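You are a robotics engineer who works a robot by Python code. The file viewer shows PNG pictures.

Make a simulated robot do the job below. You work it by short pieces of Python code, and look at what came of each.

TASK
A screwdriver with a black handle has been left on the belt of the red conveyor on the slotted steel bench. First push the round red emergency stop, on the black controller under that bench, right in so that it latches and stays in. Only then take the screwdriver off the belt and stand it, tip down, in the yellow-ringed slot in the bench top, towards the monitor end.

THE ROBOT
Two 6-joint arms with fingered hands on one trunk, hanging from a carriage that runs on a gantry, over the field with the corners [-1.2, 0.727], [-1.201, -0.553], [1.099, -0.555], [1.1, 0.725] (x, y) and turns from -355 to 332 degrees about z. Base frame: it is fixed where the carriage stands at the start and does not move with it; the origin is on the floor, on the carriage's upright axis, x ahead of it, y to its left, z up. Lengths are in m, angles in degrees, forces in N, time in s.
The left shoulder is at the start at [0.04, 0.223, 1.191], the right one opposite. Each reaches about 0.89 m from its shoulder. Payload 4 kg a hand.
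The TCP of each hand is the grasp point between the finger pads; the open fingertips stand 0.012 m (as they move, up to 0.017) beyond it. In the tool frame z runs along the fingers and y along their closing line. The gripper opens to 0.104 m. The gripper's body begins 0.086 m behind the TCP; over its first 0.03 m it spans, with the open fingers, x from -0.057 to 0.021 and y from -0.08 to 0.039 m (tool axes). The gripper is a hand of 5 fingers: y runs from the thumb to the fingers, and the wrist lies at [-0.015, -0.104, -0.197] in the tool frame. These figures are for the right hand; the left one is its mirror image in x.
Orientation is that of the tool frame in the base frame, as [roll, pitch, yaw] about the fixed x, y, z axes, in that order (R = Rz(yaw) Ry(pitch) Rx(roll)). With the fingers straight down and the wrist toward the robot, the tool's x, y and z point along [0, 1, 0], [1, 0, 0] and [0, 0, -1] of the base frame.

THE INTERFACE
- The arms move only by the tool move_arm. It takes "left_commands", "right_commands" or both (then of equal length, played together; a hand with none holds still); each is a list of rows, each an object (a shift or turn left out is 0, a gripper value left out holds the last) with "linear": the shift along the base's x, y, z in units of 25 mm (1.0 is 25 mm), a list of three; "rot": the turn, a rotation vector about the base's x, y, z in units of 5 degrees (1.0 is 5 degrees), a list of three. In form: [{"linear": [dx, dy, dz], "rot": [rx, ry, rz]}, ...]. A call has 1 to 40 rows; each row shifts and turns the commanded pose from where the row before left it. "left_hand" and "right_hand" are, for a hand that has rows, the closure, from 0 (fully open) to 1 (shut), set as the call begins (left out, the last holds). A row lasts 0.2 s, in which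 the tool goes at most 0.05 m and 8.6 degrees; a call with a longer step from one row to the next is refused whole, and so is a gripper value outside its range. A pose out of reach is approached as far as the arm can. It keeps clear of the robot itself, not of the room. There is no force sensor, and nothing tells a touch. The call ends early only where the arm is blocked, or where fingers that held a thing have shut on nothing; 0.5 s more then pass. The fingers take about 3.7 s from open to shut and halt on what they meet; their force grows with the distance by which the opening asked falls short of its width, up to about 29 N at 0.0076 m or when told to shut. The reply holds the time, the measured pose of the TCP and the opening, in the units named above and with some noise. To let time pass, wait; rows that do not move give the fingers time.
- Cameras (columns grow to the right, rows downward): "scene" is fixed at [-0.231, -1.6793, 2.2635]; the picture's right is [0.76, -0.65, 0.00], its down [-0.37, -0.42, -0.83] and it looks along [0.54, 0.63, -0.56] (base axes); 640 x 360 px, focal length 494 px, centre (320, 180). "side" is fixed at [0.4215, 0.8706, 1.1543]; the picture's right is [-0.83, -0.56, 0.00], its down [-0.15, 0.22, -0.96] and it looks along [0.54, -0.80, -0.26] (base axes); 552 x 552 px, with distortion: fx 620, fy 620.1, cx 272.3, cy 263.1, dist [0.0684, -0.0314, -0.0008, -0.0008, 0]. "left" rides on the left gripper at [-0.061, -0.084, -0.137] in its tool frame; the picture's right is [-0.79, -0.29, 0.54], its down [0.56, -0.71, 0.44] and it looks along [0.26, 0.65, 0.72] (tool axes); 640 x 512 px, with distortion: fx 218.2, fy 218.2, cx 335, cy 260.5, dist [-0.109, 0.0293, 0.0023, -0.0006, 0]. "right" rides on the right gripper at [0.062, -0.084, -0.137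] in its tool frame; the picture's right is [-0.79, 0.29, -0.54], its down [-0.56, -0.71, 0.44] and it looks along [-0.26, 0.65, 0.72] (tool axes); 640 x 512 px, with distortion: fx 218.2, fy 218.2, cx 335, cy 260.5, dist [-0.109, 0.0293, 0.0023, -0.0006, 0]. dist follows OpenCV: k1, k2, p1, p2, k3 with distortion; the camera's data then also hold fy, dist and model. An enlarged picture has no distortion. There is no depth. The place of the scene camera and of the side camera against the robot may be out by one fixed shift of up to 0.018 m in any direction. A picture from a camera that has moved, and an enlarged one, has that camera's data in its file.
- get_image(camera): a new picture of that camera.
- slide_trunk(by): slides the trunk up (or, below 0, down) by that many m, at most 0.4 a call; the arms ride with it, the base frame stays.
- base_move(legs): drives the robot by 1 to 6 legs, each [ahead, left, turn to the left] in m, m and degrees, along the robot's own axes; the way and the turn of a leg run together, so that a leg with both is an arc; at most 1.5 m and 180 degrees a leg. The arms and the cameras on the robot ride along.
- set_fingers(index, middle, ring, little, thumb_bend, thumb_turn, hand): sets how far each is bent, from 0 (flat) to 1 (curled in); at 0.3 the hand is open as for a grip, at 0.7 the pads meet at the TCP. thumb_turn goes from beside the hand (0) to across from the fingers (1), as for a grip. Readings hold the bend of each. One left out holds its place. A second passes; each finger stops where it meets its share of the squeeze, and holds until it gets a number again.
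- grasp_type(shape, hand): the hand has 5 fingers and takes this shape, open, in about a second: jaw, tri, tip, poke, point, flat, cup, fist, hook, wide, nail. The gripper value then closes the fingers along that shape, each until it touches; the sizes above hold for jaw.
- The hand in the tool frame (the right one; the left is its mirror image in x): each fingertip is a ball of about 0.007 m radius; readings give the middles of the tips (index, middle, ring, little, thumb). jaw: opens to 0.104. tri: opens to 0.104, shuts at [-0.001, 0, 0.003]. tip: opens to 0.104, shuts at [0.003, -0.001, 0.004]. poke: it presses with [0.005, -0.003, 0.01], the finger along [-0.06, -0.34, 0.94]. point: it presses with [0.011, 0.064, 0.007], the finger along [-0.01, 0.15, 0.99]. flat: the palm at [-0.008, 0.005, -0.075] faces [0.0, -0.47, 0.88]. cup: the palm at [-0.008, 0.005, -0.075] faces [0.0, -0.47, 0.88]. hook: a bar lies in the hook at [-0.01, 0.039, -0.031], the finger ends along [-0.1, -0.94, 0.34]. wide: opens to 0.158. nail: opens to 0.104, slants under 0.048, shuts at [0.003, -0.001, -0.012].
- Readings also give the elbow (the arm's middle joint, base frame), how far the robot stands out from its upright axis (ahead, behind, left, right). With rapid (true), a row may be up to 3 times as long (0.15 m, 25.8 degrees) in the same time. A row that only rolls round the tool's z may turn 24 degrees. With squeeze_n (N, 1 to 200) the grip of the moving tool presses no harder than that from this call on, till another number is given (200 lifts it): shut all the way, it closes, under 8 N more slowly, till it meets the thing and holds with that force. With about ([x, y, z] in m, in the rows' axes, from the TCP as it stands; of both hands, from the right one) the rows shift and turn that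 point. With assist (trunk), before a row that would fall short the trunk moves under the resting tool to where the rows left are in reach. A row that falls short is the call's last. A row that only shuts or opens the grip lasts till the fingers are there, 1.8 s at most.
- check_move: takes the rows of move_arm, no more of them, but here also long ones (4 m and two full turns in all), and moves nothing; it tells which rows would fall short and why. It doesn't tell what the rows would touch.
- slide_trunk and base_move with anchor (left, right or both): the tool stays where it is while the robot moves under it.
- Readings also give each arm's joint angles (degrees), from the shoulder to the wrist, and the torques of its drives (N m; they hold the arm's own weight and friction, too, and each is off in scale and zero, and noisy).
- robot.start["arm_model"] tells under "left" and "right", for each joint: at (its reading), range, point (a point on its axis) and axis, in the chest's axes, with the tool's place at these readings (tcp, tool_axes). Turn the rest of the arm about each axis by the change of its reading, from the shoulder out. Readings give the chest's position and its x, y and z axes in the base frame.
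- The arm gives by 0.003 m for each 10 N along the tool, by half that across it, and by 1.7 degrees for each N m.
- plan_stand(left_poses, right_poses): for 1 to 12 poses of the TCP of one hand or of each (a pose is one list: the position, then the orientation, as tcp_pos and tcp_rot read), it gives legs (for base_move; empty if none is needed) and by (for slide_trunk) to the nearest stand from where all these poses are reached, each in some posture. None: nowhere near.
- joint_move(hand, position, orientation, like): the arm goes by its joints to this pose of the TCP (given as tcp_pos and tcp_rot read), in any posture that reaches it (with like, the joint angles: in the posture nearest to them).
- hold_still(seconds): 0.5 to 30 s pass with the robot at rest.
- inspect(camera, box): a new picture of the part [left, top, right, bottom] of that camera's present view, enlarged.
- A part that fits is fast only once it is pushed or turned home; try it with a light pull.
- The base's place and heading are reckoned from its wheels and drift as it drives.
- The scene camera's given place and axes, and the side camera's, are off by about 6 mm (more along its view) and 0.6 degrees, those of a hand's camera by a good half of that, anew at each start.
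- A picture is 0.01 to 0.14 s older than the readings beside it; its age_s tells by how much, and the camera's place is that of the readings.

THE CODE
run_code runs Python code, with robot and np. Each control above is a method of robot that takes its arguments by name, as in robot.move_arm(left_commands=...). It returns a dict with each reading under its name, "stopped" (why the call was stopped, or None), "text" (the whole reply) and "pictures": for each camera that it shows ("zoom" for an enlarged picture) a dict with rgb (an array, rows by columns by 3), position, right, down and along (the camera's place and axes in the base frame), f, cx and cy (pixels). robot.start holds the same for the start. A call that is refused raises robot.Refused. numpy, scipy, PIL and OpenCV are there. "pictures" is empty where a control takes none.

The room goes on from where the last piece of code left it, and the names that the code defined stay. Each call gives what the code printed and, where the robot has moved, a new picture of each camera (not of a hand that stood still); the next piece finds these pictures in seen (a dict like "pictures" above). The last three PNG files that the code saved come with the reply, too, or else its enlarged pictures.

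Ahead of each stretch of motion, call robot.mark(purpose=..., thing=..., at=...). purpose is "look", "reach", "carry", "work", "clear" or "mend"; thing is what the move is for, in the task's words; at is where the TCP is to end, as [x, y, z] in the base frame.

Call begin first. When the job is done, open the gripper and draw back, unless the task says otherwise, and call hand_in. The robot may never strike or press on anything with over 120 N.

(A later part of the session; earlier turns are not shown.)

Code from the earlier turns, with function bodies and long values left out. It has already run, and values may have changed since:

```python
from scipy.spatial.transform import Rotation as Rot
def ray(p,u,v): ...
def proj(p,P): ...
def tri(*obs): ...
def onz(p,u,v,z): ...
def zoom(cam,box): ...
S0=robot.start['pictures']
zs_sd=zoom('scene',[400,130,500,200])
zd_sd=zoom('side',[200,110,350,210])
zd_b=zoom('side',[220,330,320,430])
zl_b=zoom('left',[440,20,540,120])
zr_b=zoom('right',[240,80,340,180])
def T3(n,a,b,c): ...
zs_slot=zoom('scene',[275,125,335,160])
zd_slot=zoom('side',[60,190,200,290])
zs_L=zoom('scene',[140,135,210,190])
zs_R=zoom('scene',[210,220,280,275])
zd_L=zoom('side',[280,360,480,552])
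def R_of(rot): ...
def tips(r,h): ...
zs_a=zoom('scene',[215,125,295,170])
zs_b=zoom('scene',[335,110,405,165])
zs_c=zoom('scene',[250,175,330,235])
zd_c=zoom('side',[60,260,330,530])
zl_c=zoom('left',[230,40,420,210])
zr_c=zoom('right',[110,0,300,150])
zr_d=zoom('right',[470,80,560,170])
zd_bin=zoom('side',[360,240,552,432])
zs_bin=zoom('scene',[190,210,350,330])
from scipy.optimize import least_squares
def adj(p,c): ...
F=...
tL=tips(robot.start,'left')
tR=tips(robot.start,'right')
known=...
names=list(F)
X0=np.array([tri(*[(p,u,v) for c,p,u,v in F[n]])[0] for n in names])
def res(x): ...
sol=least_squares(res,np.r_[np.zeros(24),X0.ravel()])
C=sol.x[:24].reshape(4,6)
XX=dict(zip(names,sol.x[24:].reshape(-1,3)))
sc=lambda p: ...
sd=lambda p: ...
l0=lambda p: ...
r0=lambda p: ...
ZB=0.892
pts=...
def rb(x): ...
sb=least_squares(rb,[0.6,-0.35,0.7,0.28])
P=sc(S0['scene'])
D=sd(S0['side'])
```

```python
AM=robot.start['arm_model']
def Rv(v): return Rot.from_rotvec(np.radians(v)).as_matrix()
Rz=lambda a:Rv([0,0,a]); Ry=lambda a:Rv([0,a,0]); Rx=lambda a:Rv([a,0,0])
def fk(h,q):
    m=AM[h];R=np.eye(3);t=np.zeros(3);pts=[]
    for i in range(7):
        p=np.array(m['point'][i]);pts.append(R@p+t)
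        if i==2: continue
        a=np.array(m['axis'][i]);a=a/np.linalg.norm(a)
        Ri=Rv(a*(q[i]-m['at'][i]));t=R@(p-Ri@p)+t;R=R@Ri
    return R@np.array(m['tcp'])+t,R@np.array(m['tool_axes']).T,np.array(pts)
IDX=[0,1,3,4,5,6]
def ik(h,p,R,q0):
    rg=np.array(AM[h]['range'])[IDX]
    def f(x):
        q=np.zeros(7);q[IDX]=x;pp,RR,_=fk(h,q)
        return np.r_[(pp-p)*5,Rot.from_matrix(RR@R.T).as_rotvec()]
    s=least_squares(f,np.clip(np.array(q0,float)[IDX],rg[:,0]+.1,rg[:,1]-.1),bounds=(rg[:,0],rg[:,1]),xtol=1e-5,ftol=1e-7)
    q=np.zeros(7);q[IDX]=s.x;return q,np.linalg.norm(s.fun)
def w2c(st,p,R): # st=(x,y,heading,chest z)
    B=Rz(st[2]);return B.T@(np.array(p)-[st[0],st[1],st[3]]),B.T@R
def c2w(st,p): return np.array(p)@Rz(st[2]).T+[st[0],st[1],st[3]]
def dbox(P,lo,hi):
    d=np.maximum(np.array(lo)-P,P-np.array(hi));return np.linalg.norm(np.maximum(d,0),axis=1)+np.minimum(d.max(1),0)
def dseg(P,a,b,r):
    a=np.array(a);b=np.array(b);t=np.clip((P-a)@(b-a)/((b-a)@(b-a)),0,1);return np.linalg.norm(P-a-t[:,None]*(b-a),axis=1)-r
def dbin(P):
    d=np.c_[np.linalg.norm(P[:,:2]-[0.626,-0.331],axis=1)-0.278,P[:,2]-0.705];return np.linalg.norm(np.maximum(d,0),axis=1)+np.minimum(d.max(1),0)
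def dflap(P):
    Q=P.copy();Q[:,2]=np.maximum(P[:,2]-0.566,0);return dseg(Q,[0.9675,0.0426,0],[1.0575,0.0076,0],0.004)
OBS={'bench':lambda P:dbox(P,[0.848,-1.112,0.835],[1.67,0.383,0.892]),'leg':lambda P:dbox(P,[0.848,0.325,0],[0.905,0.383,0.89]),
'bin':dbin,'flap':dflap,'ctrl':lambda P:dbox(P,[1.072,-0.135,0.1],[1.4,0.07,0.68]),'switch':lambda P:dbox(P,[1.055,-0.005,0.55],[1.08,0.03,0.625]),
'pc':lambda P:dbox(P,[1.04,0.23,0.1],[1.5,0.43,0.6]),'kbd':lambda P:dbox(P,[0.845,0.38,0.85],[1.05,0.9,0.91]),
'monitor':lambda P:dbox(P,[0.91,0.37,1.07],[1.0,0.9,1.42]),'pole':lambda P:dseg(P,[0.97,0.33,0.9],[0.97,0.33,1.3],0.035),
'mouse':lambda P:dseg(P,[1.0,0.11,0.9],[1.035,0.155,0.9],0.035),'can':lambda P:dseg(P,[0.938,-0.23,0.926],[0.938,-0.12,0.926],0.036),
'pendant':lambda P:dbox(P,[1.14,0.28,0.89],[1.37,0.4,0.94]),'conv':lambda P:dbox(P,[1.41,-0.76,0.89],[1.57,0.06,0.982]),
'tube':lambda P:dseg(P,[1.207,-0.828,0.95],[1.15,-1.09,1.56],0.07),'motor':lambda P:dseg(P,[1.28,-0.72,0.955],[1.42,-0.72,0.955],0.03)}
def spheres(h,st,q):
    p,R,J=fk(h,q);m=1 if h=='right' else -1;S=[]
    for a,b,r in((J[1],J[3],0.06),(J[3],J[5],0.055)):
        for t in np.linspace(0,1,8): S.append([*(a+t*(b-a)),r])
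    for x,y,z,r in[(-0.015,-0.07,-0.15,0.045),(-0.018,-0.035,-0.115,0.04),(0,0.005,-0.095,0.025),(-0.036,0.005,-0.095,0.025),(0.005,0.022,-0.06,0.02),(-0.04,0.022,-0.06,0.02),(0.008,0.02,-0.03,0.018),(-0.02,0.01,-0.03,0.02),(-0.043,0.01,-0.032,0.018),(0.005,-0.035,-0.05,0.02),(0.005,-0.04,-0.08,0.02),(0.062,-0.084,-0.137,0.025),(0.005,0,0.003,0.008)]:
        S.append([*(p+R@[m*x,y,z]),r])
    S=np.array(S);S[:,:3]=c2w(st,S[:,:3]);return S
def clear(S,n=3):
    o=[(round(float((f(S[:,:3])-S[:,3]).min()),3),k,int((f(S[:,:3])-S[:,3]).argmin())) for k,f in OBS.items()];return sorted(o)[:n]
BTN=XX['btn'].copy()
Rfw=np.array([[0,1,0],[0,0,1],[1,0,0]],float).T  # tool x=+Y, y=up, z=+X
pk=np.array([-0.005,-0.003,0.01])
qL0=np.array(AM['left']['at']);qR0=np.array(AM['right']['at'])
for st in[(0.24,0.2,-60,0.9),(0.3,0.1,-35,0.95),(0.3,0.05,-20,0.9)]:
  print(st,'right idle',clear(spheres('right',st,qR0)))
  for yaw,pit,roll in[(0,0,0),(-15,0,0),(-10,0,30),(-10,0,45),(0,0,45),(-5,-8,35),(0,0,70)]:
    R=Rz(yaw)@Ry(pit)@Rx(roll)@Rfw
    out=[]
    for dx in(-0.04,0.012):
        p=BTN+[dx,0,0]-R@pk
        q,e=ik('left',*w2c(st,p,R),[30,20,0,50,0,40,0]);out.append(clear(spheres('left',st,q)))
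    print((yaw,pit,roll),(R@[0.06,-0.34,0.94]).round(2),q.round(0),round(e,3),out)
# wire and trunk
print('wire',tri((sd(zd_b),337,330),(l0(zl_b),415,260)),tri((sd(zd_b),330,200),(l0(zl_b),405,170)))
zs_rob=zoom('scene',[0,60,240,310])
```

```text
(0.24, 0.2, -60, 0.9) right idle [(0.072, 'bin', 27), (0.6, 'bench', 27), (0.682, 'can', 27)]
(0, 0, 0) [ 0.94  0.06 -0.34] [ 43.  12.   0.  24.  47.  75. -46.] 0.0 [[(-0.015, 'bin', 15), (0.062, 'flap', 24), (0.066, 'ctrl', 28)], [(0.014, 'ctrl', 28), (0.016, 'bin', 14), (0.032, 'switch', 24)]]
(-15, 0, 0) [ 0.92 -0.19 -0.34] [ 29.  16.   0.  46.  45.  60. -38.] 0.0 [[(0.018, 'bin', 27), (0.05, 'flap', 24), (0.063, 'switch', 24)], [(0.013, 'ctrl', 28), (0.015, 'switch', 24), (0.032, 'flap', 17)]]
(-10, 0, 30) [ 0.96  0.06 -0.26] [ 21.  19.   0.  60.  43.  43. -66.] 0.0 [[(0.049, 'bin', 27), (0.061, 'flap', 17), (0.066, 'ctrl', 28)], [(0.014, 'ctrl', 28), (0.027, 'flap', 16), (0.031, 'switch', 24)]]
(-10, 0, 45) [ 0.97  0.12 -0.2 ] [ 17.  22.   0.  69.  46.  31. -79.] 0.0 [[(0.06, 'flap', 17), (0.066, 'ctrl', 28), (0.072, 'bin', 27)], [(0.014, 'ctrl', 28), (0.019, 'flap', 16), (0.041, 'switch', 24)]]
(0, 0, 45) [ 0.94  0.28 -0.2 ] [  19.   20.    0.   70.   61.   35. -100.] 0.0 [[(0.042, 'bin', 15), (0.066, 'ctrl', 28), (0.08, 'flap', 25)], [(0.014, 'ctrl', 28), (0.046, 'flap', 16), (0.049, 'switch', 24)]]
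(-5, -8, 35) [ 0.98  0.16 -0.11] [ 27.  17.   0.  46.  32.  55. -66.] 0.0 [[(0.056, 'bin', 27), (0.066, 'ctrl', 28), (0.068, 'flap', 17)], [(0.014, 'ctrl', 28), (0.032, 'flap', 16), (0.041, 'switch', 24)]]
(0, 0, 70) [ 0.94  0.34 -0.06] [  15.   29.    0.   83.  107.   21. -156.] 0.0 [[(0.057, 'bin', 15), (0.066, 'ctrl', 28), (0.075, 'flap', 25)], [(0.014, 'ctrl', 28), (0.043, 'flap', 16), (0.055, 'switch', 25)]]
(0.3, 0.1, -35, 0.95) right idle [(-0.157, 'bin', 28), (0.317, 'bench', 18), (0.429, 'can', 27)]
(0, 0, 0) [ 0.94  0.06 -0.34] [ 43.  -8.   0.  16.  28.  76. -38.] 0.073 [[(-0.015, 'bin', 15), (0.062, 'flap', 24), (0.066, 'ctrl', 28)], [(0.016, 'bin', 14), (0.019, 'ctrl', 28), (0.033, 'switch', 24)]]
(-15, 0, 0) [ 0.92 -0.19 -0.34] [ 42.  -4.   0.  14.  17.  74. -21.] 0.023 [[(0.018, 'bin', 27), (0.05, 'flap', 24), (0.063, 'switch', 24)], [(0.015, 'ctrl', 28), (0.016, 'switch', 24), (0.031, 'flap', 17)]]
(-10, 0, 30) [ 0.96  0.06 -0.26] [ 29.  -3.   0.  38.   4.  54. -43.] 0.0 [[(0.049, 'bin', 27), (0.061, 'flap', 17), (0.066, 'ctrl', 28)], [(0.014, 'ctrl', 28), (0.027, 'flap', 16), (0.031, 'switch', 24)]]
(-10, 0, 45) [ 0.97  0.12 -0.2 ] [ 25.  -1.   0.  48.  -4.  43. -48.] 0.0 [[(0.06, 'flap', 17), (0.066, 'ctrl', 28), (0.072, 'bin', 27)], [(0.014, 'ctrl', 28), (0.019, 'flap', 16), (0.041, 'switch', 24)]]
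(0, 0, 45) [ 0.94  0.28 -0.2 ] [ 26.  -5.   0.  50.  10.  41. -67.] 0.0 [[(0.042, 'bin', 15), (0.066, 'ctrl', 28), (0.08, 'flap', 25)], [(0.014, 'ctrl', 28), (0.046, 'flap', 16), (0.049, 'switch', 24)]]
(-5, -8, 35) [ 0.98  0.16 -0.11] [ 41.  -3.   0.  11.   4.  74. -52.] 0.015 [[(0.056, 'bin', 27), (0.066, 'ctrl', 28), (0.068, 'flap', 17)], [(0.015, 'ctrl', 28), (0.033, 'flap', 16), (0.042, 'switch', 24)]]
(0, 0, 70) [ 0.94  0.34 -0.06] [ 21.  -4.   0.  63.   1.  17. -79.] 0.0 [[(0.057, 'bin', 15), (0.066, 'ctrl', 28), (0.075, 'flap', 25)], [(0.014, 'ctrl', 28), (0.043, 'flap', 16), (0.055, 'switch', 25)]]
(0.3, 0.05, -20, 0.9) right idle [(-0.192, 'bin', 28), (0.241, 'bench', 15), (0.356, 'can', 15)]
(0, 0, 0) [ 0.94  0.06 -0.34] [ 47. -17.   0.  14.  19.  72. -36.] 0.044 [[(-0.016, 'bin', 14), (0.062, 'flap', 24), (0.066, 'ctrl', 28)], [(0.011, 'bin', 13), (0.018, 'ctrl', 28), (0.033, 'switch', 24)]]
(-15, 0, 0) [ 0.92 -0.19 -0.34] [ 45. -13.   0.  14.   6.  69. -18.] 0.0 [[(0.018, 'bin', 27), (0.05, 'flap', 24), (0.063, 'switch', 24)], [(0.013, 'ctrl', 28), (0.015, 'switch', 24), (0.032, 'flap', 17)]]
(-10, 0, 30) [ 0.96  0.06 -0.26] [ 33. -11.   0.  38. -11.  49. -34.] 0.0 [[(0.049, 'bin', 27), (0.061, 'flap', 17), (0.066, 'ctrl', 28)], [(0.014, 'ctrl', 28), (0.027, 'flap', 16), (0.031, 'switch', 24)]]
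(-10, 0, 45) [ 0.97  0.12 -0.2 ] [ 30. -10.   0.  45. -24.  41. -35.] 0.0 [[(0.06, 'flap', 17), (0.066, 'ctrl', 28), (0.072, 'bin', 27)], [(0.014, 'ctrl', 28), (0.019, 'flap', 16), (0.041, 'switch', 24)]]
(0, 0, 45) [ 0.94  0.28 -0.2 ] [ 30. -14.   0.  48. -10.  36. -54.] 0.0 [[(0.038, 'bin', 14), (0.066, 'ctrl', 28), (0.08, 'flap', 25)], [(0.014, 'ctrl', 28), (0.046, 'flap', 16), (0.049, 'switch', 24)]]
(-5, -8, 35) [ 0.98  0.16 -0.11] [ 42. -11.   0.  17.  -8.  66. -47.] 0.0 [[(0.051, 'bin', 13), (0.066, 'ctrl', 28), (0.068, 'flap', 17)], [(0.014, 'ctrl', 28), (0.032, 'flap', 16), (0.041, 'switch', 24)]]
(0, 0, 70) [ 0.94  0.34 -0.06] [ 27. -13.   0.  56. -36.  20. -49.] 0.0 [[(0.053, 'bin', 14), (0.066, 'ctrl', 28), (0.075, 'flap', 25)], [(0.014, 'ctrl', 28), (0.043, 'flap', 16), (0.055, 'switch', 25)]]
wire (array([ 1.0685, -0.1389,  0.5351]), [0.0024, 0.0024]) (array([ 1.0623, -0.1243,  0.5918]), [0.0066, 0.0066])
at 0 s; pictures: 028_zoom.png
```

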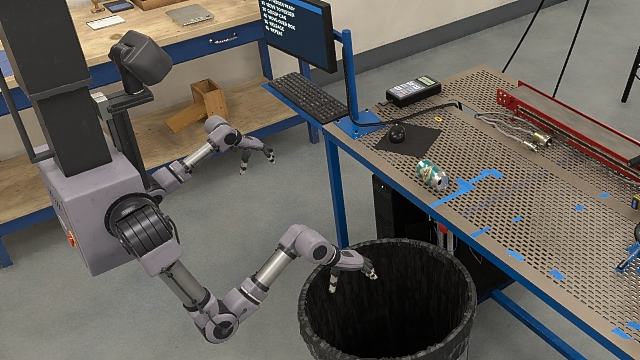

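```python
from scipy.spatial.transform import Slerp
from scipy.interpolate import PchipInterpolator
last=robot.start
def pose(h,r=None):
    r=r or last;return np.array(r[h+'_tcp_pos']),R_of(r[h+'_tcp_rot'])
def path(way,vl=0.035,va=7.0,nmin=2,ease=True):
    # way: list of (p,R); smooth path through them
    ps=np.array([w[0] for w in way]);Rs=Rot.from_matrix([w[1] for w in way])
    seg=np.maximum(np.linalg.norm(np.diff(ps,axis=0),axis=1)/vl,np.degrees((Rs[1:]*Rs[:-1].inv()).magnitude())/va)
    s=np.r_[0,np.cumsum(np.maximum(seg,1e-6))]
    n=max(nmin,int(np.ceil(s[-1]))+(2 if ease and s[-1]>1.5 else 0))
    w=np.ones(n)
    if ease and n>=4: w[0]=w[-1]=0.35;w[1]=w[-2]=0.75
    u=np.r_[0,np.cumsum(w)]/w.sum()*s[-1];u[-1]=s[-1]
    return list(zip(PchipInterpolator(s,ps)(u),Slerp(s,Rs)(u).as_matrix()))
def rows(pp):
    return [{'linear':((b[0]-a[0])/0.025).tolist(),'rot':(np.degrees(Rot.from_matrix(b[1]@a[1].T).as_rotvec())/5).tolist()} for a,b in zip(pp,pp[1:])]
def stand(r=None):
    r=r or last;return (*r['robot x, y, heading'],r['chest position'][2])
def sim(h,st,pp,q,every=2):
    for i,(p,R) in enumerate(pp):
        q,e=ik(h,*w2c(st,p,R),q)
        if i%every==0 or i==len(pp)-1 or e>0.002: print(i,p.round(3),q.round(0),round(e,3),clear(spheres(h,st,q),2))
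    return q
def show(r,hs=('left','right')):
    print('t',r['t'],'stopped',r['stopped'],'base',r['robot x, y, heading'],'chest',r['chest position'])
    for h in hs: print(h,r[h+'_tcp_pos'],r[h+'_tcp_rot'],'w',r[h+'_gripper_width'],r[h+'_bend'],'q',r[h+'_joint angles'],'tq',r[h+'_joint torques'])
ST1=(0.24,0.2,-60,0.90)
RP=Rz(-9)@Ry(-4)@Rx(35)@Rfw
pT=np.array([0.77,0.07,0.59]); RT=Rz(-25)@Ry(10)@Rx(30)@Rfw
pc,Rc=w2c(ST1,pT,RT); ST0=(0,0,0,1.1906)
pp0=path([pose('left'),(c2w(ST0,pc),Rc)])
q=sim('left',ST0,pp0,qL0);qT=q.copy()
print(robot.check_move(left_commands=rows(pp0))['text'])
for t in np.linspace(0,1,6):
    st=(0.24*t,0.2*t,-60*t,1.19);print(clear(spheres('left',st,qT),1),clear(spheres('right',st,qR0),1))
for z in(1.15,1.05,0.95,0.9):
    st=(0.24,0.2,-60,z);print(clear(spheres('left',st,qT),1),clear(spheres('right',st,qR0),1))
pp1=path([(pT,RT),(BTN+[-0.11,0.025,0]-RP@pk,RP),(BTN+[-0.04,0,0]-RP@pk,RP)])
q=sim('left',ST1,pp1,q,1)
```

```text
0 [0.592 0.425 0.8  ] [ 23.  24.   0.  88.  24. -74.  -1.] 0.0 [(0.211, 'kbd', 20), (0.217, 'bench', 20)]
2 [0.573 0.422 0.808] [ 15.  25.   0.  98.  20. -69.   3.] 0.0 [(0.237, 'kbd', 20), (0.242, 'bench', 20)]
4 [0.537 0.417 0.821] [  1.  25.   0. 110.   8. -57.   9.] 0.0 [(0.279, 'kbd', 22), (0.283, 'bench', 22)]
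6 [0.502 0.412 0.834] [-11.  24.   0. 116.  -9. -43.  17.] 0.0 [(0.32, 'kbd', 22), (0.323, 'bench', 22)]
8 [0.467 0.407 0.847] [-21.  25.   0. 114. -43. -27.  46.] 0.0 [(0.361, 'kbd', 22), (0.364, 'bench', 22)]
10 [0.432 0.402 0.86 ] [-30.  33.   0. 111. -88. -31.  93.] 0.0 [(0.401, 'kbd', 22), (0.404, 'bench', 22)]
12 [0.397 0.397 0.873] [ -35.   35.    0.  109. -110.  -44.  111.] 0.0 [(0.431, 'bin', 27), (0.436, 'kbd', 28)]
14 [0.378 0.394 0.881] [ -37.   34.    0.  107. -119.  -51.  116.] 0.0 [(0.435, 'bin', 27), (0.455, 'kbd', 28)]
every row is in reach
left fingertips at the last pose, as now bent (base frame): [[0.409, 0.369, 0.924], [0.401, 0.385, 0.935], [0.389, 0.399, 0.946], [0.363, 0.408, 0.958], [0.355, 0.414, 0.83]]
[(0.434, 'bin', 27)] [(0.083, 'bin', 28)]
[(0.336, 'kbd', 28)] [(0.083, 'bin', 28)]
[(0.236, 'bench', 28)] [(0.083, 'bin', 28)]
[(0.157, 'bench', 28)] [(0.083, 'bin', 28)]
[(0.101, 'bench', 28)] [(0.091, 'bin', 28)]
[(0.07, 'bench', 28)] [(0.133, 'bin', 28)]
[(0.07, 'bench', 28)] [(0.111, 'bin', 28)]
[(0.089, 'bench', 24)] [(0.081, 'bin', 22)]
[(0.117, 'bin', 22)] [(0.072, 'bin', 27)]
[(0.117, 'bin', 22)] [(0.072, 'bin', 27)]
0 [0.77 0.07 0.59] [ -37.   34.    0.  107. -119.  -51.  116.] 0.0 [(0.117, 'bin', 22), (0.187, 'flap', 28)]
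1 [0.778 0.06  0.591] [ -34.   33.    0.  106. -120.  -50.  115.] 0.0 [(0.109, 'bin', 22), (0.179, 'flap', 28)]
2 [0.795 0.041 0.592] [ -29.   31.    0.  103. -121.  -49.  114.] 0.0 [(0.095, 'bin', 22), (0.161, 'flap', 28)]
3 [0.82  0.017 0.593] [ -22.   29.    0.   98. -123.  -47.  112.] 0.0 [(0.078, 'bin', 20), (0.14, 'flap', 28)]
4 [ 0.846 -0.005  0.595] [ -16.   27.    0.   92. -125.  -47.  111.] 0.0 [(0.066, 'bin', 20), (0.122, 'flap', 28)]
5 [ 0.873 -0.024  0.596] [  -9.   26.    0.   85. -128.  -47.  111.] 0.0 [(0.05, 'bin', 27), (0.108, 'flap', 28)]
6 [ 0.901 -0.041  0.596] [  -3.   25.    0.   78. -131.  -49.  112.] 0.0 [(0.04, 'bin', 27), (0.1, 'flap', 24)]
7 [ 0.929 -0.056  0.596] [   3.   25.    0.   70. -135.  -51.  114.] 0.0 [(0.038, 'bin', 27), (0.088, 'flap', 25)]
8 [ 0.96  -0.069  0.596] [   9.   26.    0.   63. -138.  -51.  118.] 0.0 [(0.044, 'bin', 27), (0.078, 'flap', 25)]
9 [ 0.984 -0.076  0.596] [  13.   26.    0.   57. -140.  -51.  122.] 0.0 [(0.053, 'bin', 27), (0.068, 'flap', 17)]
10 [ 0.996 -0.079  0.596] [  15.   27.    0.   54. -142.  -51.  124.] 0.0 [(0.059, 'bin', 27), (0.061, 'flap', 17)]
at 0 s; pictures: scene, side
```

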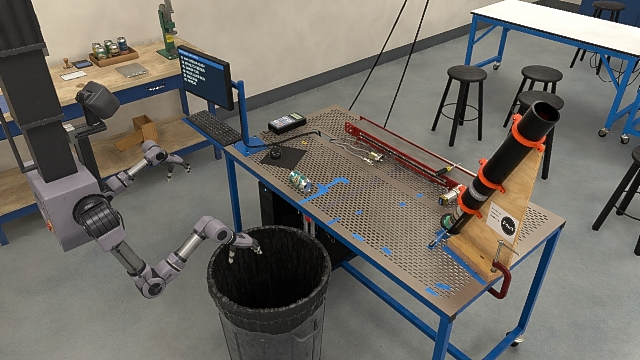

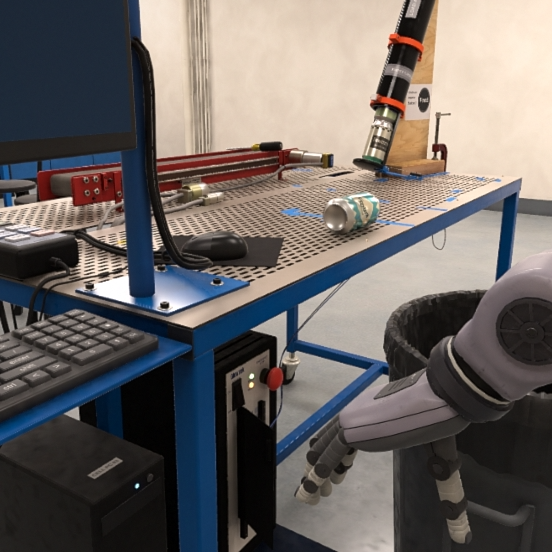

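```python
def leg_to(x,y,hd,r=None):
    x0,y0,h0,_=stand(r);d=(Rz(-h0)@[x-x0,y-y0,0])[:2];th=np.radians(hd-h0)
    if abs(th)>1e-3:
        V=np.array([[np.sin(th),-(1-np.cos(th))],[1-np.cos(th),np.sin(th)]])/th;d=np.linalg.solve(V,d)
    return [float(d[0]),float(d[1]),float(hd-h0)]
pre=BTN+[-0.04,0,0]-RP@pk
robot.mark(purpose='reach',thing='red emergency stop',at=pre.tolist())
last=robot.grasp_type(shape='poke',hand='left');print(last['left_fingertips'])
last=robot.move_arm(left_commands=rows(path([pose('left'),pp0[-1]])));show(last)
lg=leg_to(0.24,0.2,-60);print(lg)
last=robot.base_move(legs=[lg]);show(last)
print(last['text'])
```

```text
[[-0.0063, 0.003, 0.0037], [0.0099, -0.0031, -0.0428], [0.0266, -0.0068, -0.0507], [0.0418, -0.0086, -0.0557], [-0.0116, 0.0011, -0.0382]]
t 4.9 stopped None base [0.002, -0.0011, -0.2] chest [0.0008, -0.0004, 1.1906]
left [0.3772, 0.394, 0.8809] [101.6, -29.7, 119.0] w 0.0001 [0.71, 0.93, 0.95, 0.96, 1.0, 1.0] q [-37.0, 34.3, 0.0, 106.9, -119.3, -51.2, 116.4] tq [1.32, 7.84, -1.7, 4.39, 0.21, -1.1, 0.39]
right [0.5188, -0.2977, 0.8008] [-179.9, 0.0, 90.0] w 0.1036 [0.3, 0.3, 0.3, 0.3, 0.3, 0.98] q [10.6, 6.0, 0.0, 111.0, 5.4, -84.4, 2.2] tq [9.98, 1.75, -0.04, 8.78, -0.7, 0.55, 0.02]
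[0.10997636110424523, 0.30709135594990705, -59.8]
t 8.3 stopped None base [0.2375, 0.1983, -60.6] chest [0.2385, 0.1988, 1.1905]
left [0.7665, 0.0647, 0.8803] [101.6, -29.6, 58.7] w 0.0001 [0.71, 0.93, 0.95, 0.96, 1.0, 1.0] q [-37.0, 34.3, 0.0, 106.9, -119.3, -51.2, 116.4] tq [1.73, 8.56, -1.82, 5.04, 0.3, -0.98, 0.37]
right [0.2351, -0.3997, 0.7998] [179.9, 0.0, 29.7] w 0.1036 [0.3, 0.3, 0.3, 0.3, 0.3, 0.98] q [10.6, 6.0, 0.0, 111.0, 5.4, -84.4, 2.2] tq [10.06, 1.82, 0.26, 8.55, -0.76, 0.52, -0.08]
t: 8.3
left_tcp_pos: [0.7665, 0.0647, 0.8803]
left_tcp_rot: [101.6, -29.6, 58.7]
left_gripper_width: 0.0001
left_shape: poke
left_bend: [0.71, 0.93, 0.95, 0.96, 1.0, 1.0]
left_fingertips: [[-0.005, 0.0004, 0.0028], [0.01, -0.004, -0.0464], [0.0254, -0.0073, -0.0555], [0.0424, -0.0094, -0.0622], [-0.0061, -0.0026, -0.041]]
left_joint angles: [-37.0, 34.3, 0.0, 106.9, -119.3, -51.2, 116.4]
left_joint torques: [1.73, 8.56, -1.82, 5.04, 0.3, -0.98, 0.37]
left_elbow: [0.5458, 0.4949, 0.9478]
right_tcp_pos: [0.2351, -0.3997, 0.7998]
right_tcp_rot: [179.9, 0.0, 29.7]
right_gripper_width: 0.1036
right_shape: jaw
right_bend: [0.3, 0.3, 0.3, 0.3, 0.3, 0.98]
right_fingertips: [[0.0102, 0.0587, 0.0031], [-0.0099, 0.0583, 0.0041], [-0.0311, 0.0581, -0.0003], [-0.0547, 0.0548, -0.0177], [-0.0001, -0.0586, 0.002]]
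right_joint angles: [10.6, 6.0, 0.0, 111.0, 5.4, -84.4, 2.2]
right_joint torques: [10.06, 1.82, 0.26, 8.55, -0.76, 0.52, -0.08]
right_elbow: [0.0753, -0.0455, 0.8578]
trunk travel left (down, up): [-0.364, 0.436]
robot x, y, heading: [0.2375, 0.1983, -60.6]
stands out: [0.594, 0.179, 0.489, 0.36]
chest position: [0.2385, 0.1988, 1.1905]
chest axes: [[0.4955, -0.8686, 0.0001], [0.8686, 0.4955, 0.0003], [-0.0003, 0.0, 1.0]]
at 8 s; pictures: scene, right, left, side
```

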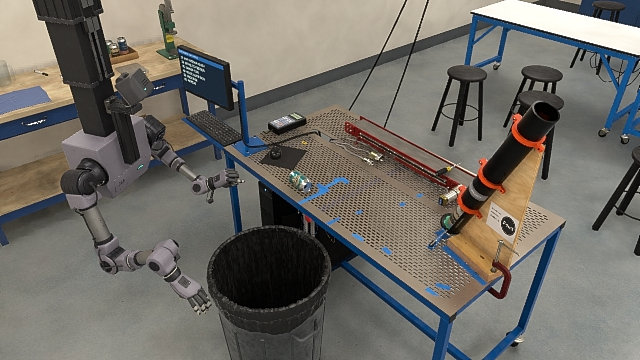

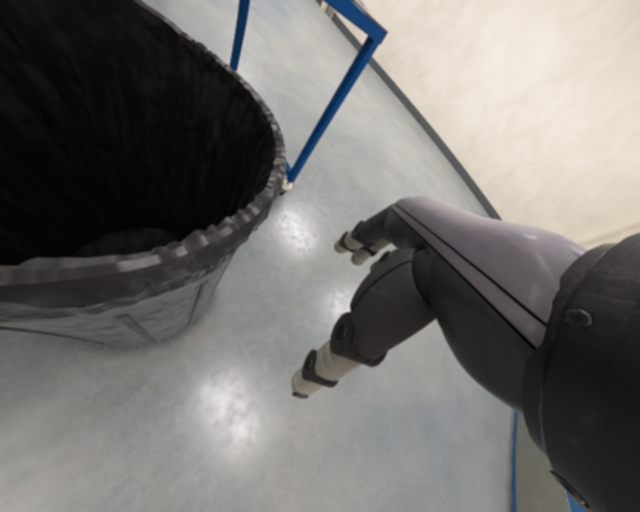

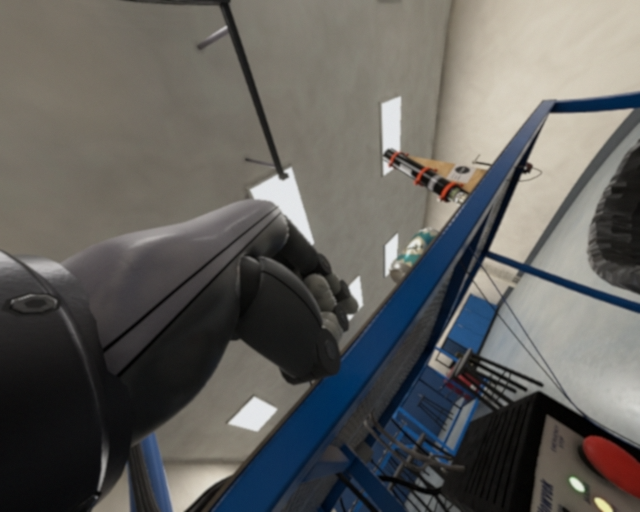

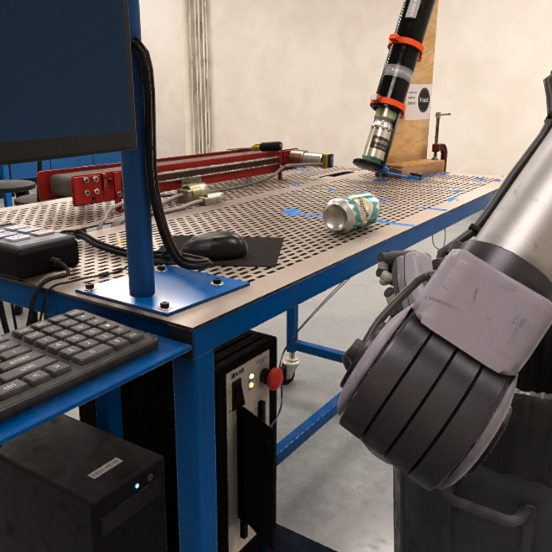

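```python
zl1=zoom('left',[540,412,640,512])
last=robot.slide_trunk(by=-0.29);show(last)
pl=robot.get_image(camera='left')['pictures']['left'];u,v=proj(pl,BTN);print(u,v)
def zat(cam,P,half,fix=lambda p:p):
    p=robot.get_image(camera=cam)['pictures'][cam];u,v=proj(fix(p),P);H,W=p['rgb'].shape[:2]
    hv=half*H/W
    u=np.clip(u,half,W-half);v=np.clip(v,hv,H-hv)
    return zoom(cam,[int(round(u-half)),int(round(v-hv)),int(round(u+half)),int(round(v+hv))])
zl2=zat('left',XX['mains'],70)
```

```text
t 12.4 stopped None base [0.2377, 0.1984, -60.6] chest [0.2376, 0.199, 0.9005]
left [0.7645, 0.0661, 0.5916] [101.6, -29.6, 58.7] w 0.0001 [0.71, 0.93, 0.95, 0.96, 1.0, 1.0] q [-37.2, 34.3, 0.0, 107.1, -119.2, -51.2, 116.3] tq [2.63, 7.57, -1.67, 4.8, 0.19, -1.01, 0.37]
right [0.235, -0.3998, 0.5106] [179.9, 0.0, 29.7] w 0.1036 [0.3, 0.3, 0.3, 0.3, 0.3, 0.98] q [10.6, 6.0, 0.0, 111.1, 5.4, -84.6, 2.2] tq [9.93, 1.31, -0.12, 8.42, -0.6, 0.39, -0.02]
405.17807402774747 329.9833002602591
at 12 s; pictures: scene, right, left, side, 035_zoom.png, 039_zoom.png
```

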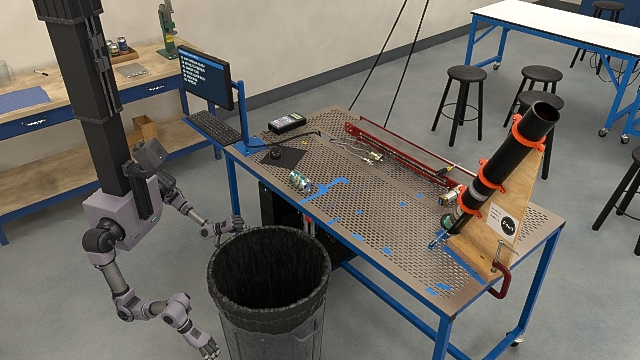

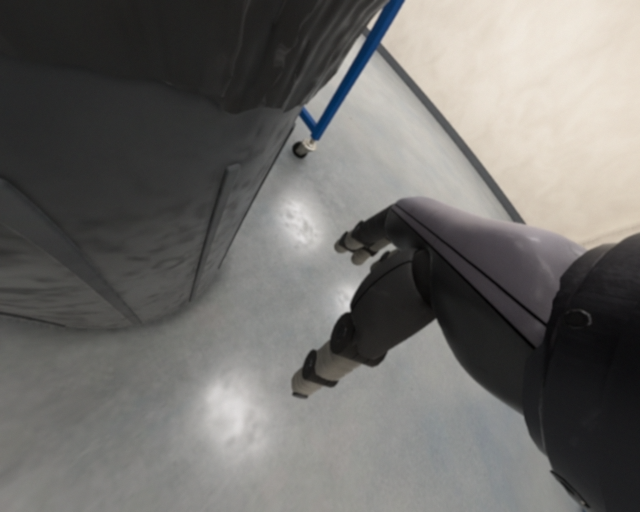

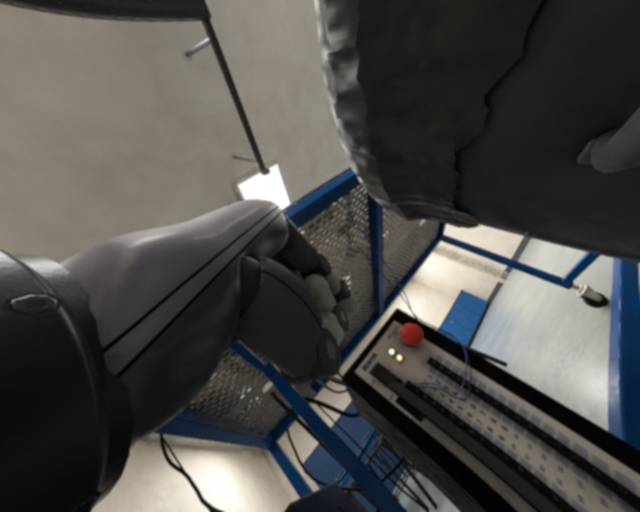

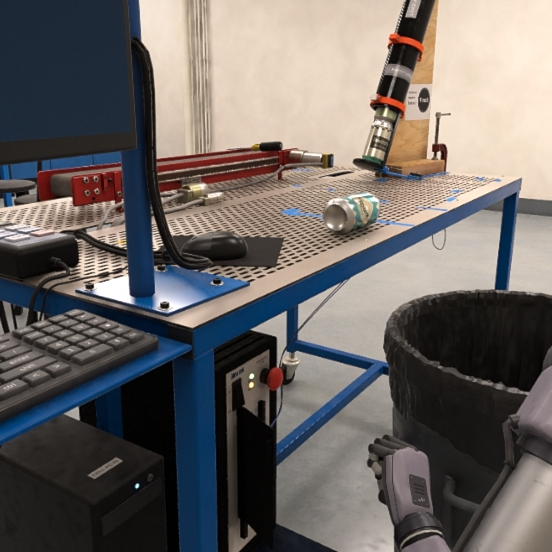

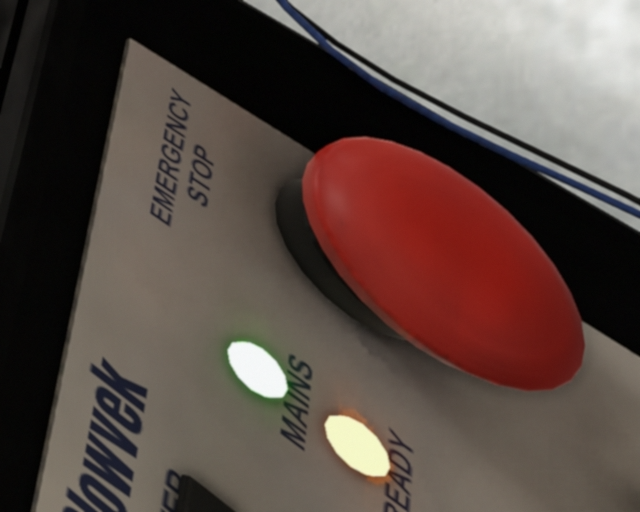

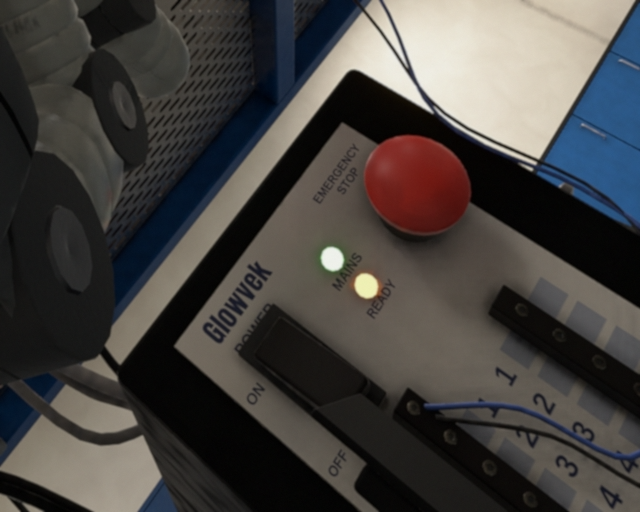

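```python
for n,a,b in[('mains',(257,369),(332,258)),('ready',(357,446),(366,286)),('TR',(129,38),(342,122)),('btn',(440,260),(417,184))]:
    print(n,tri((zl1,*a),(zl2,*b)),XX[n],proj(zl2,XX[n]),proj(zl1,XX[n]))
# corrections in camera frame
def camR(p): return np.array([p['right'],p['down'],p['along']]).T
CL=np.r_[camR(S0['left']).T@C[2,:3],camR(S0['left']).T@C[2,3:]]
CR=np.r_[camR(S0['right']).T@C[3,:3],camR(S0['right']).T@C[3,3:]]
def hc(p,c): return adj(p,np.r_[camR(p)@c[:3],camR(p)@c[3:]])
pl2=pl
fl=lambda z,p:adj(z,np.r_[camR(p)@CL[:3],camR(p)@CL[3:]])
for n,a,b in[('mains',(257,369),(332,258)),('ready',(357,446),(366,286)),('TR',(129,38),(342,122)),('btn',(440,260),(417,184))]:
    print(n,tri((fl(zl1,pl),*a),(fl(zl2,pl),*b)),XX[n])
print(camR(zl2),camR(pl))
zd_h=zoom('side',[340,420,440,520]);print([proj(sd(zd_h),t).round(0) for t in tips(last,'left')])
```

```text
mains (array([ 1.0701, -0.039 ,  0.5935]), [0.0007, 0.0007]) [ 1.0743 -0.0399  0.6068] [309.2713 241.1476] [179.6329 318.7031]
ready (array([ 1.0702, -0.038 ,  0.575 ]), [0.0008, 0.0008]) [ 1.0743 -0.0392  0.5882] [342.4986 267.0298] [272.9034 389.7319]
TR (array([ 1.072 , -0.1032,  0.6273]), [0.0007, 0.0007]) [ 1.0758 -0.1035  0.6405] [320.8789 110.0991] [67.557   7.2193]
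btn (array([ 1.0432, -0.0823,  0.577 ]), [0.0007, 0.0007]) [ 1.0454 -0.0834  0.5917] [389.4313 164.4779] [350.5643 205.8294]
mains (array([ 1.0722, -0.0381,  0.5979]), [0.0011, 0.0011]) [ 1.0743 -0.0399  0.6068]
ready (array([ 1.0724, -0.0371,  0.5794]), [0.0012, 0.0012]) [ 1.0743 -0.0392  0.5882]
TR (array([ 1.0742, -0.102 ,  0.632 ]), [0.0011, 0.0011]) [ 1.0758 -0.1035  0.6405]
btn (array([ 1.0456, -0.0815,  0.5815]), [0.001, 0.001]) [ 1.0454 -0.0834  0.5917]
[[ 0.1477  0.6948  0.7038]
 [-0.6653  0.5963 -0.4491]
 [-0.7318 -0.402   0.5504]] [[ 0.1477  0.6948  0.7038]
 [-0.6653  0.5963 -0.4491]
 [-0.7318 -0.402   0.5504]]
[array([192., 218.]), array([265., 281.]), array([243., 292.]), array([212., 294.]), array([295., 282.])]
at 12 s; pictures: 041_zoom.png
```

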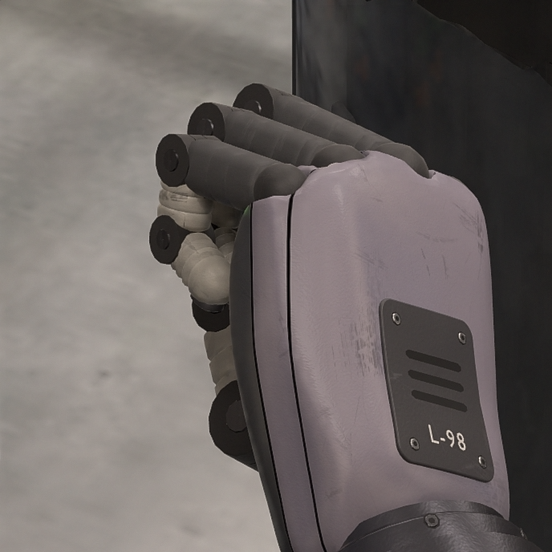

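```python
B1=np.array([1.044,-0.082,0.586])
ball=np.array([-0.005,0.0,0.003])
pre=B1+[-0.05,0,0]-RP@ball
mid=np.array([0.895,-0.018,0.59])
Rm=Slerp([0,1],Rot.from_matrix([pose('left')[1],RP]))(0.6).as_matrix()
pp1=path([pose('left'),(mid,Rm),(pre,RP)],vl=0.03)
q=sim('left',stand(),pp1,last['left_joint angles'],1)
ck=robot.check_move(left_commands=rows(pp1))['text'];print(ck)
if ck.startswith('every row'):
    robot.mark(purpose='reach',thing='red emergency stop',at=pre.tolist())
    last=robot.move_arm(left_commands=rows(pp1));show(last,['left'])
    zl3=zat('left',B1,70);zd3=zat('side',B1+[-0.03,0,0],50,sd)
    print(proj(zl3,tips(last,'left')[0]),proj(fl(zl3,zl3),tips(last,'left')[0]),proj(sd(zd3),tips(last,'left')[0]))
```

```text
0 [0.764 0.066 0.592] [ -38.   35.    0.  108. -119.  -52.  116.] 0.0 [(0.112, 'bin', 22), (0.193, 'flap', 28)]
1 [0.773 0.06  0.592] [ -36.   34.    0.  106. -119.  -51.  116.] 0.0 [(0.108, 'bin', 22), (0.184, 'flap', 28)]
2 [0.791 0.048 0.591] [ -32.   34.    0.  103. -119.  -50.  115.] 0.0 [(0.102, 'bin', 22), (0.165, 'flap', 28)]
3 [0.816 0.033 0.591] [ -27.   33.    0.   99. -119.  -49.  114.] 0.0 [(0.094, 'bin', 20), (0.141, 'flap', 28)]
4 [0.84  0.017 0.591] [ -21.   32.    0.   95. -121.  -48.  114.] 0.0 [(0.086, 'bin', 20), (0.12, 'flap', 28)]
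5 [0.865 0.001 0.59 ] [ -16.   31.    0.   90. -123.  -48.  115.] 0.0 [(0.08, 'bin', 27), (0.101, 'flap', 28)]
6 [ 0.89  -0.015  0.59 ] [ -11.   30.    0.   84. -125.  -48.  116.] 0.0 [(0.069, 'bin', 27), (0.089, 'flap', 28)]
7 [ 0.914 -0.03   0.59 ] [  -5.   30.    0.   78. -128.  -48.  117.] 0.0 [(0.061, 'bin', 27), (0.08, 'flap', 24)]
8 [ 0.939 -0.046  0.589] [   1.   29.    0.   71. -132.  -49.  119.] 0.0 [(0.056, 'bin', 27), (0.071, 'flap', 24)]
9 [ 0.964 -0.061  0.589] [   7.   28.    0.   63. -136.  -50.  121.] 0.0 [(0.055, 'bin', 27), (0.068, 'flap', 25)]
10 [ 0.983 -0.072  0.589] [  12.   27.    0.   57. -140.  -52.  123.] 0.0 [(0.056, 'bin', 27), (0.066, 'flap', 17)]
11 [ 0.991 -0.077  0.589] [  14.   27.    0.   53. -141.  -53.  124.] 0.0 [(0.057, 'bin', 27), (0.063, 'flap', 17)]
every row is in reach
left fingertips at the last pose, as now bent (base frame): [[0.995, -0.083, 0.584], [0.948, -0.06, 0.586], [0.942, -0.045, 0.592], [0.936, -0.029, 0.6], [0.952, -0.075, 0.578]]
t 14.9 stopped None base [0.2377, 0.1984, -60.6] chest [0.2378, 0.199, 0.9005]
left [0.9922, -0.0782, 0.5891] [85.1, -34.8, 83.9] w 0.0001 [0.71, 0.93, 0.95, 0.96, 1.0, 1.0] q [15.4, 26.5, 0.0, 51.7, -142.4, -53.2, 125.1] tq [15.51, 10.58, -1.77, 5.3, 0.75, -0.89, 0.29]
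[197.4665 133.5831] [210.7044 137.9637] [323.0967 290.4679]
at 15 s; pictures: scene, left, side, 045_zoom.png, 047_zoom.png
```

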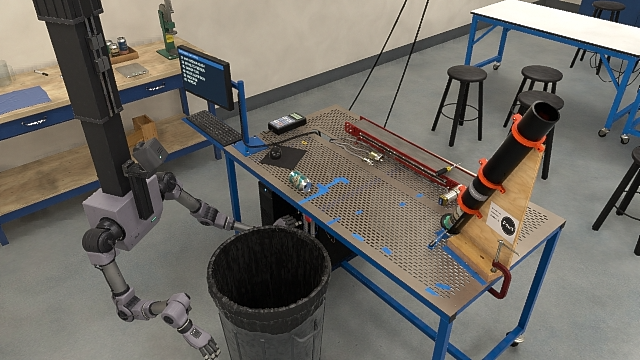

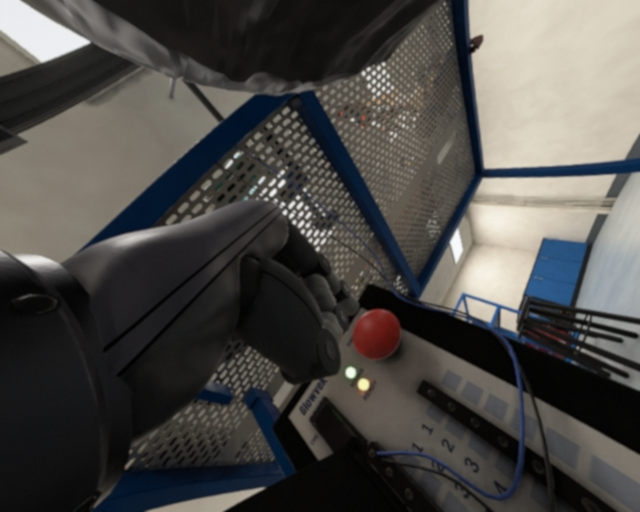

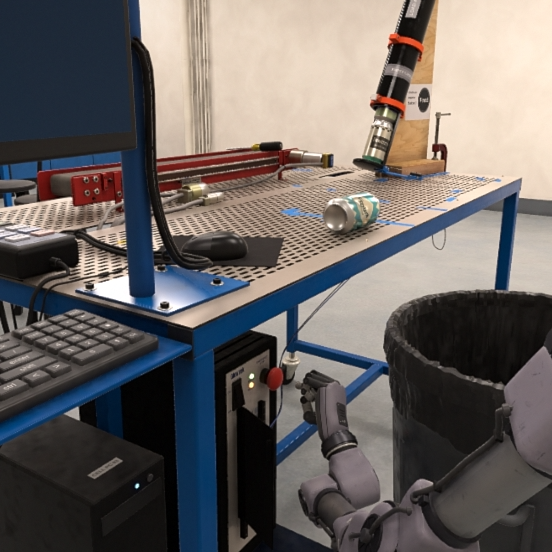

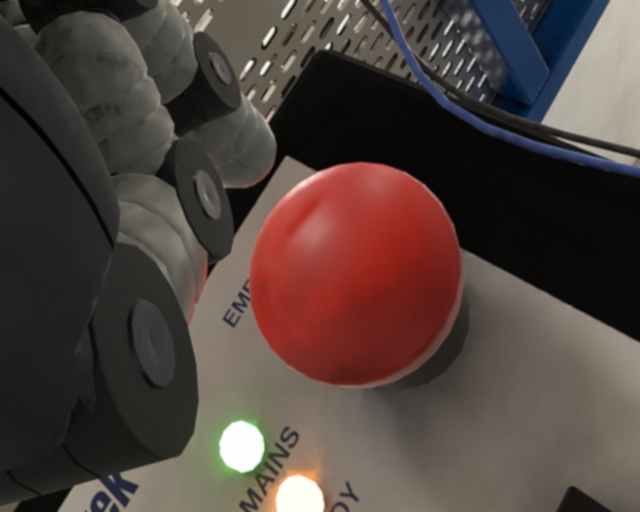

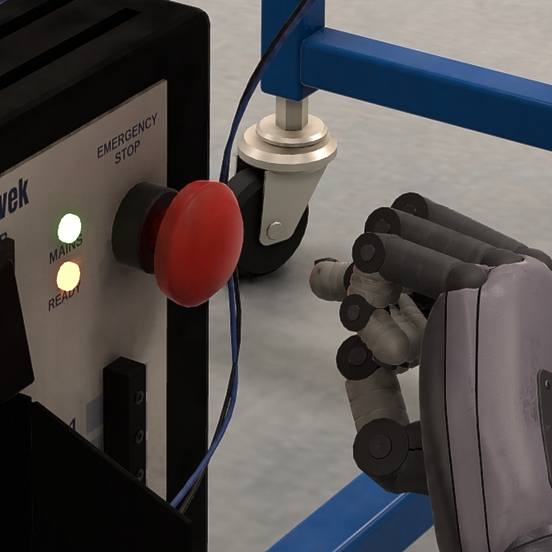

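```python
ft=tri((fl(zl3,zl3),234,146),(sd(zd3),329,281));bt=tri((fl(zl3,zl3),354,270),(sd(zd3),204,244));print(ft,bt,bt[0]-ft[0],tips(last,'left')[0])
print(tri((fl(zl3,zl3),241,447),(sd(zd3),69,227)))
# refine with the new observations
F2={k:list(v) for k,v in F.items()}
F2['mains']+=[(4,zl1,257,369),(4,zl2,332,258),(4,zl3,241,447)]
F2['ready']+=[(4,zl1,357,446),(4,zl2,366,286),(4,zl3,300,499)]
F2['TR']+=[(4,zl1,129,38),(4,zl2,342,122),(4,zl3,287,156)]
F2['TL']+=[(4,zl2,174,346)]
F2['btn']+=[(4,zl2,417,183),(4,zl3,354,270)]
def corr(p,c,Cs,od):
    if c<2: return adj(p,Cs[c])
    q=hc(p,Cs[2 if c in(2,4) else 3])
    if c>=4:
        o=np.array([0.2377,0.1984,0]);q=adj(q,np.r_[Rz(od[2])@(q['position']-o)+o-q['position']+[od[0],od[1],0],0,0,np.radians(od[2])])
    return q
def res2(x):
    Cs=x[:24].reshape(4,6);od=x[24:27];X=x[27:].reshape(-1,3);r=[]
    for n,P in zip(names,X):
        for c,p,u,v in F2[n]:
            q=corr(p,c,Cs,od);d=np.linalg.norm(P-q['position']);o,dd=ray(q,u,v)
            r+=list(np.cross(dd,P-o)/(0.001 if c<2 else 0.0013))
    for c,p,u,v,P in known:
        o,dd=ray(corr(p,c,Cs,od),u,v);r+=list(np.cross(dd,P-o)/0.003)
    o,dd=ray(hc(zl3,Cs[2]),234,146);r+=list(np.cross(dd,tip3-o)/0.0015)
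    for i in range(4):
        r+=list(Cs[i,:3]/(0.012 if i<2 else 0.003))+list(Cs[i,3:]/np.radians(0.5 if i<2 else 0.35))
    r+=list(od/[0.004,0.004,0.3])
    return np.array(r)
tip3=tips(last,'left')[0]
sol2=least_squares(res2,np.r_[np.zeros(27),np.array([XX[n] for n in names]).ravel()])
C2=sol2.x[:24].reshape(4,6);XX2=dict(zip(names,sol2.x[27:].reshape(-1,3)))
print(C2[:,:3],np.degrees(C2[:,3:]),sol2.x[24:27],sol2.cost)
for n in('btn','mains','butt','tip','corner'): print(n,XX2[n])
```

```text
(array([ 0.997 , -0.0863,  0.5864]), [0.003, 0.003]) (array([ 1.0504, -0.0852,  0.5854]), [0.0042, 0.0042]) [ 0.0534  0.0011 -0.001 ] [ 0.9945 -0.0829  0.5868]
(array([ 1.0777, -0.0399,  0.6024]), [0.0041, 0.0041])
[[-0.0064 -0.0071 -0.0051]
 [-0.0027 -0.0019 -0.012 ]
 [-0.0044 -0.0007  0.0066]
 [-0.0004  0.0013  0.0002]] [[-0.5481  0.3769  0.2598]
 [-0.0173  0.1294  0.0378]
 [-0.0138 -0.3347  0.3912]
 [-0.1497 -0.3106  0.0025]] [-0.0001 -0.0005 -0.0659] 12.041834016848858
btn [ 1.0487 -0.0826  0.5872]
mains [ 1.0764 -0.0385  0.6035]
butt [ 1.3815 -0.6108  0.997 ]
tip [ 1.5777 -0.611   0.978 ]
corner [0.8514 0.3835 0.8903]
at 15 s; pictures: none, as the robot has not moved
```

```python
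tq0=np.array(last['left_joint torques'])
def lin(steps,d): return [{'linear':(np.array(d)*s/25).tolist()} for s in steps]
def force(h,r,t0):
    q=np.array(r[h+'_joint angles']);p0=fk(h,q)[0];J=[]
    for i in IDX:
        dq=q.copy();dq[i]+=0.1;J.append((fk(h,dq)[0]-p0)/np.radians(0.1))
    return Rz(stand(r)[2])@np.linalg.lstsq(np.array(J),(np.array(r[h+'_joint torques'])-t0)[IDX],rcond=None)[0]
robot.mark(purpose='work',thing='red emergency stop',at=(pose('left')[0]+[0.06,0,0]).tolist())
last=robot.move_arm(left_commands=lin([8,13,11,7,5,4,4,4,4],[1,0,0]));show(last,['left']);print(tips(last,'left')[0],force('left',last,tq0))
zl4=zat('left',B1,70);zd4=zat('side',B1+[-0.03,0,0],50,sd)
```

```text
t 17.3 stopped None base [0.2376, 0.1984, -60.6] chest [0.2311, 0.1997, 0.9019]
left [1.0378, -0.0779, 0.5866] [84.8, -34.4, 83.8] w 0.0001 [0.71, 0.93, 0.95, 0.96, 1.0, 1.0] q [25.7, 28.6, 0.0, 35.2, -150.5, -57.3, 135.4] tq [18.9, 17.33, -1.48, 0.52, 2.59, 2.69, 0.27]
[ 1.0401 -0.0827  0.5843] [30.9933 -8.7818 -6.6902]
at 17 s; pictures: scene, right, left, side, 051_zoom.png, 053_zoom.png
```

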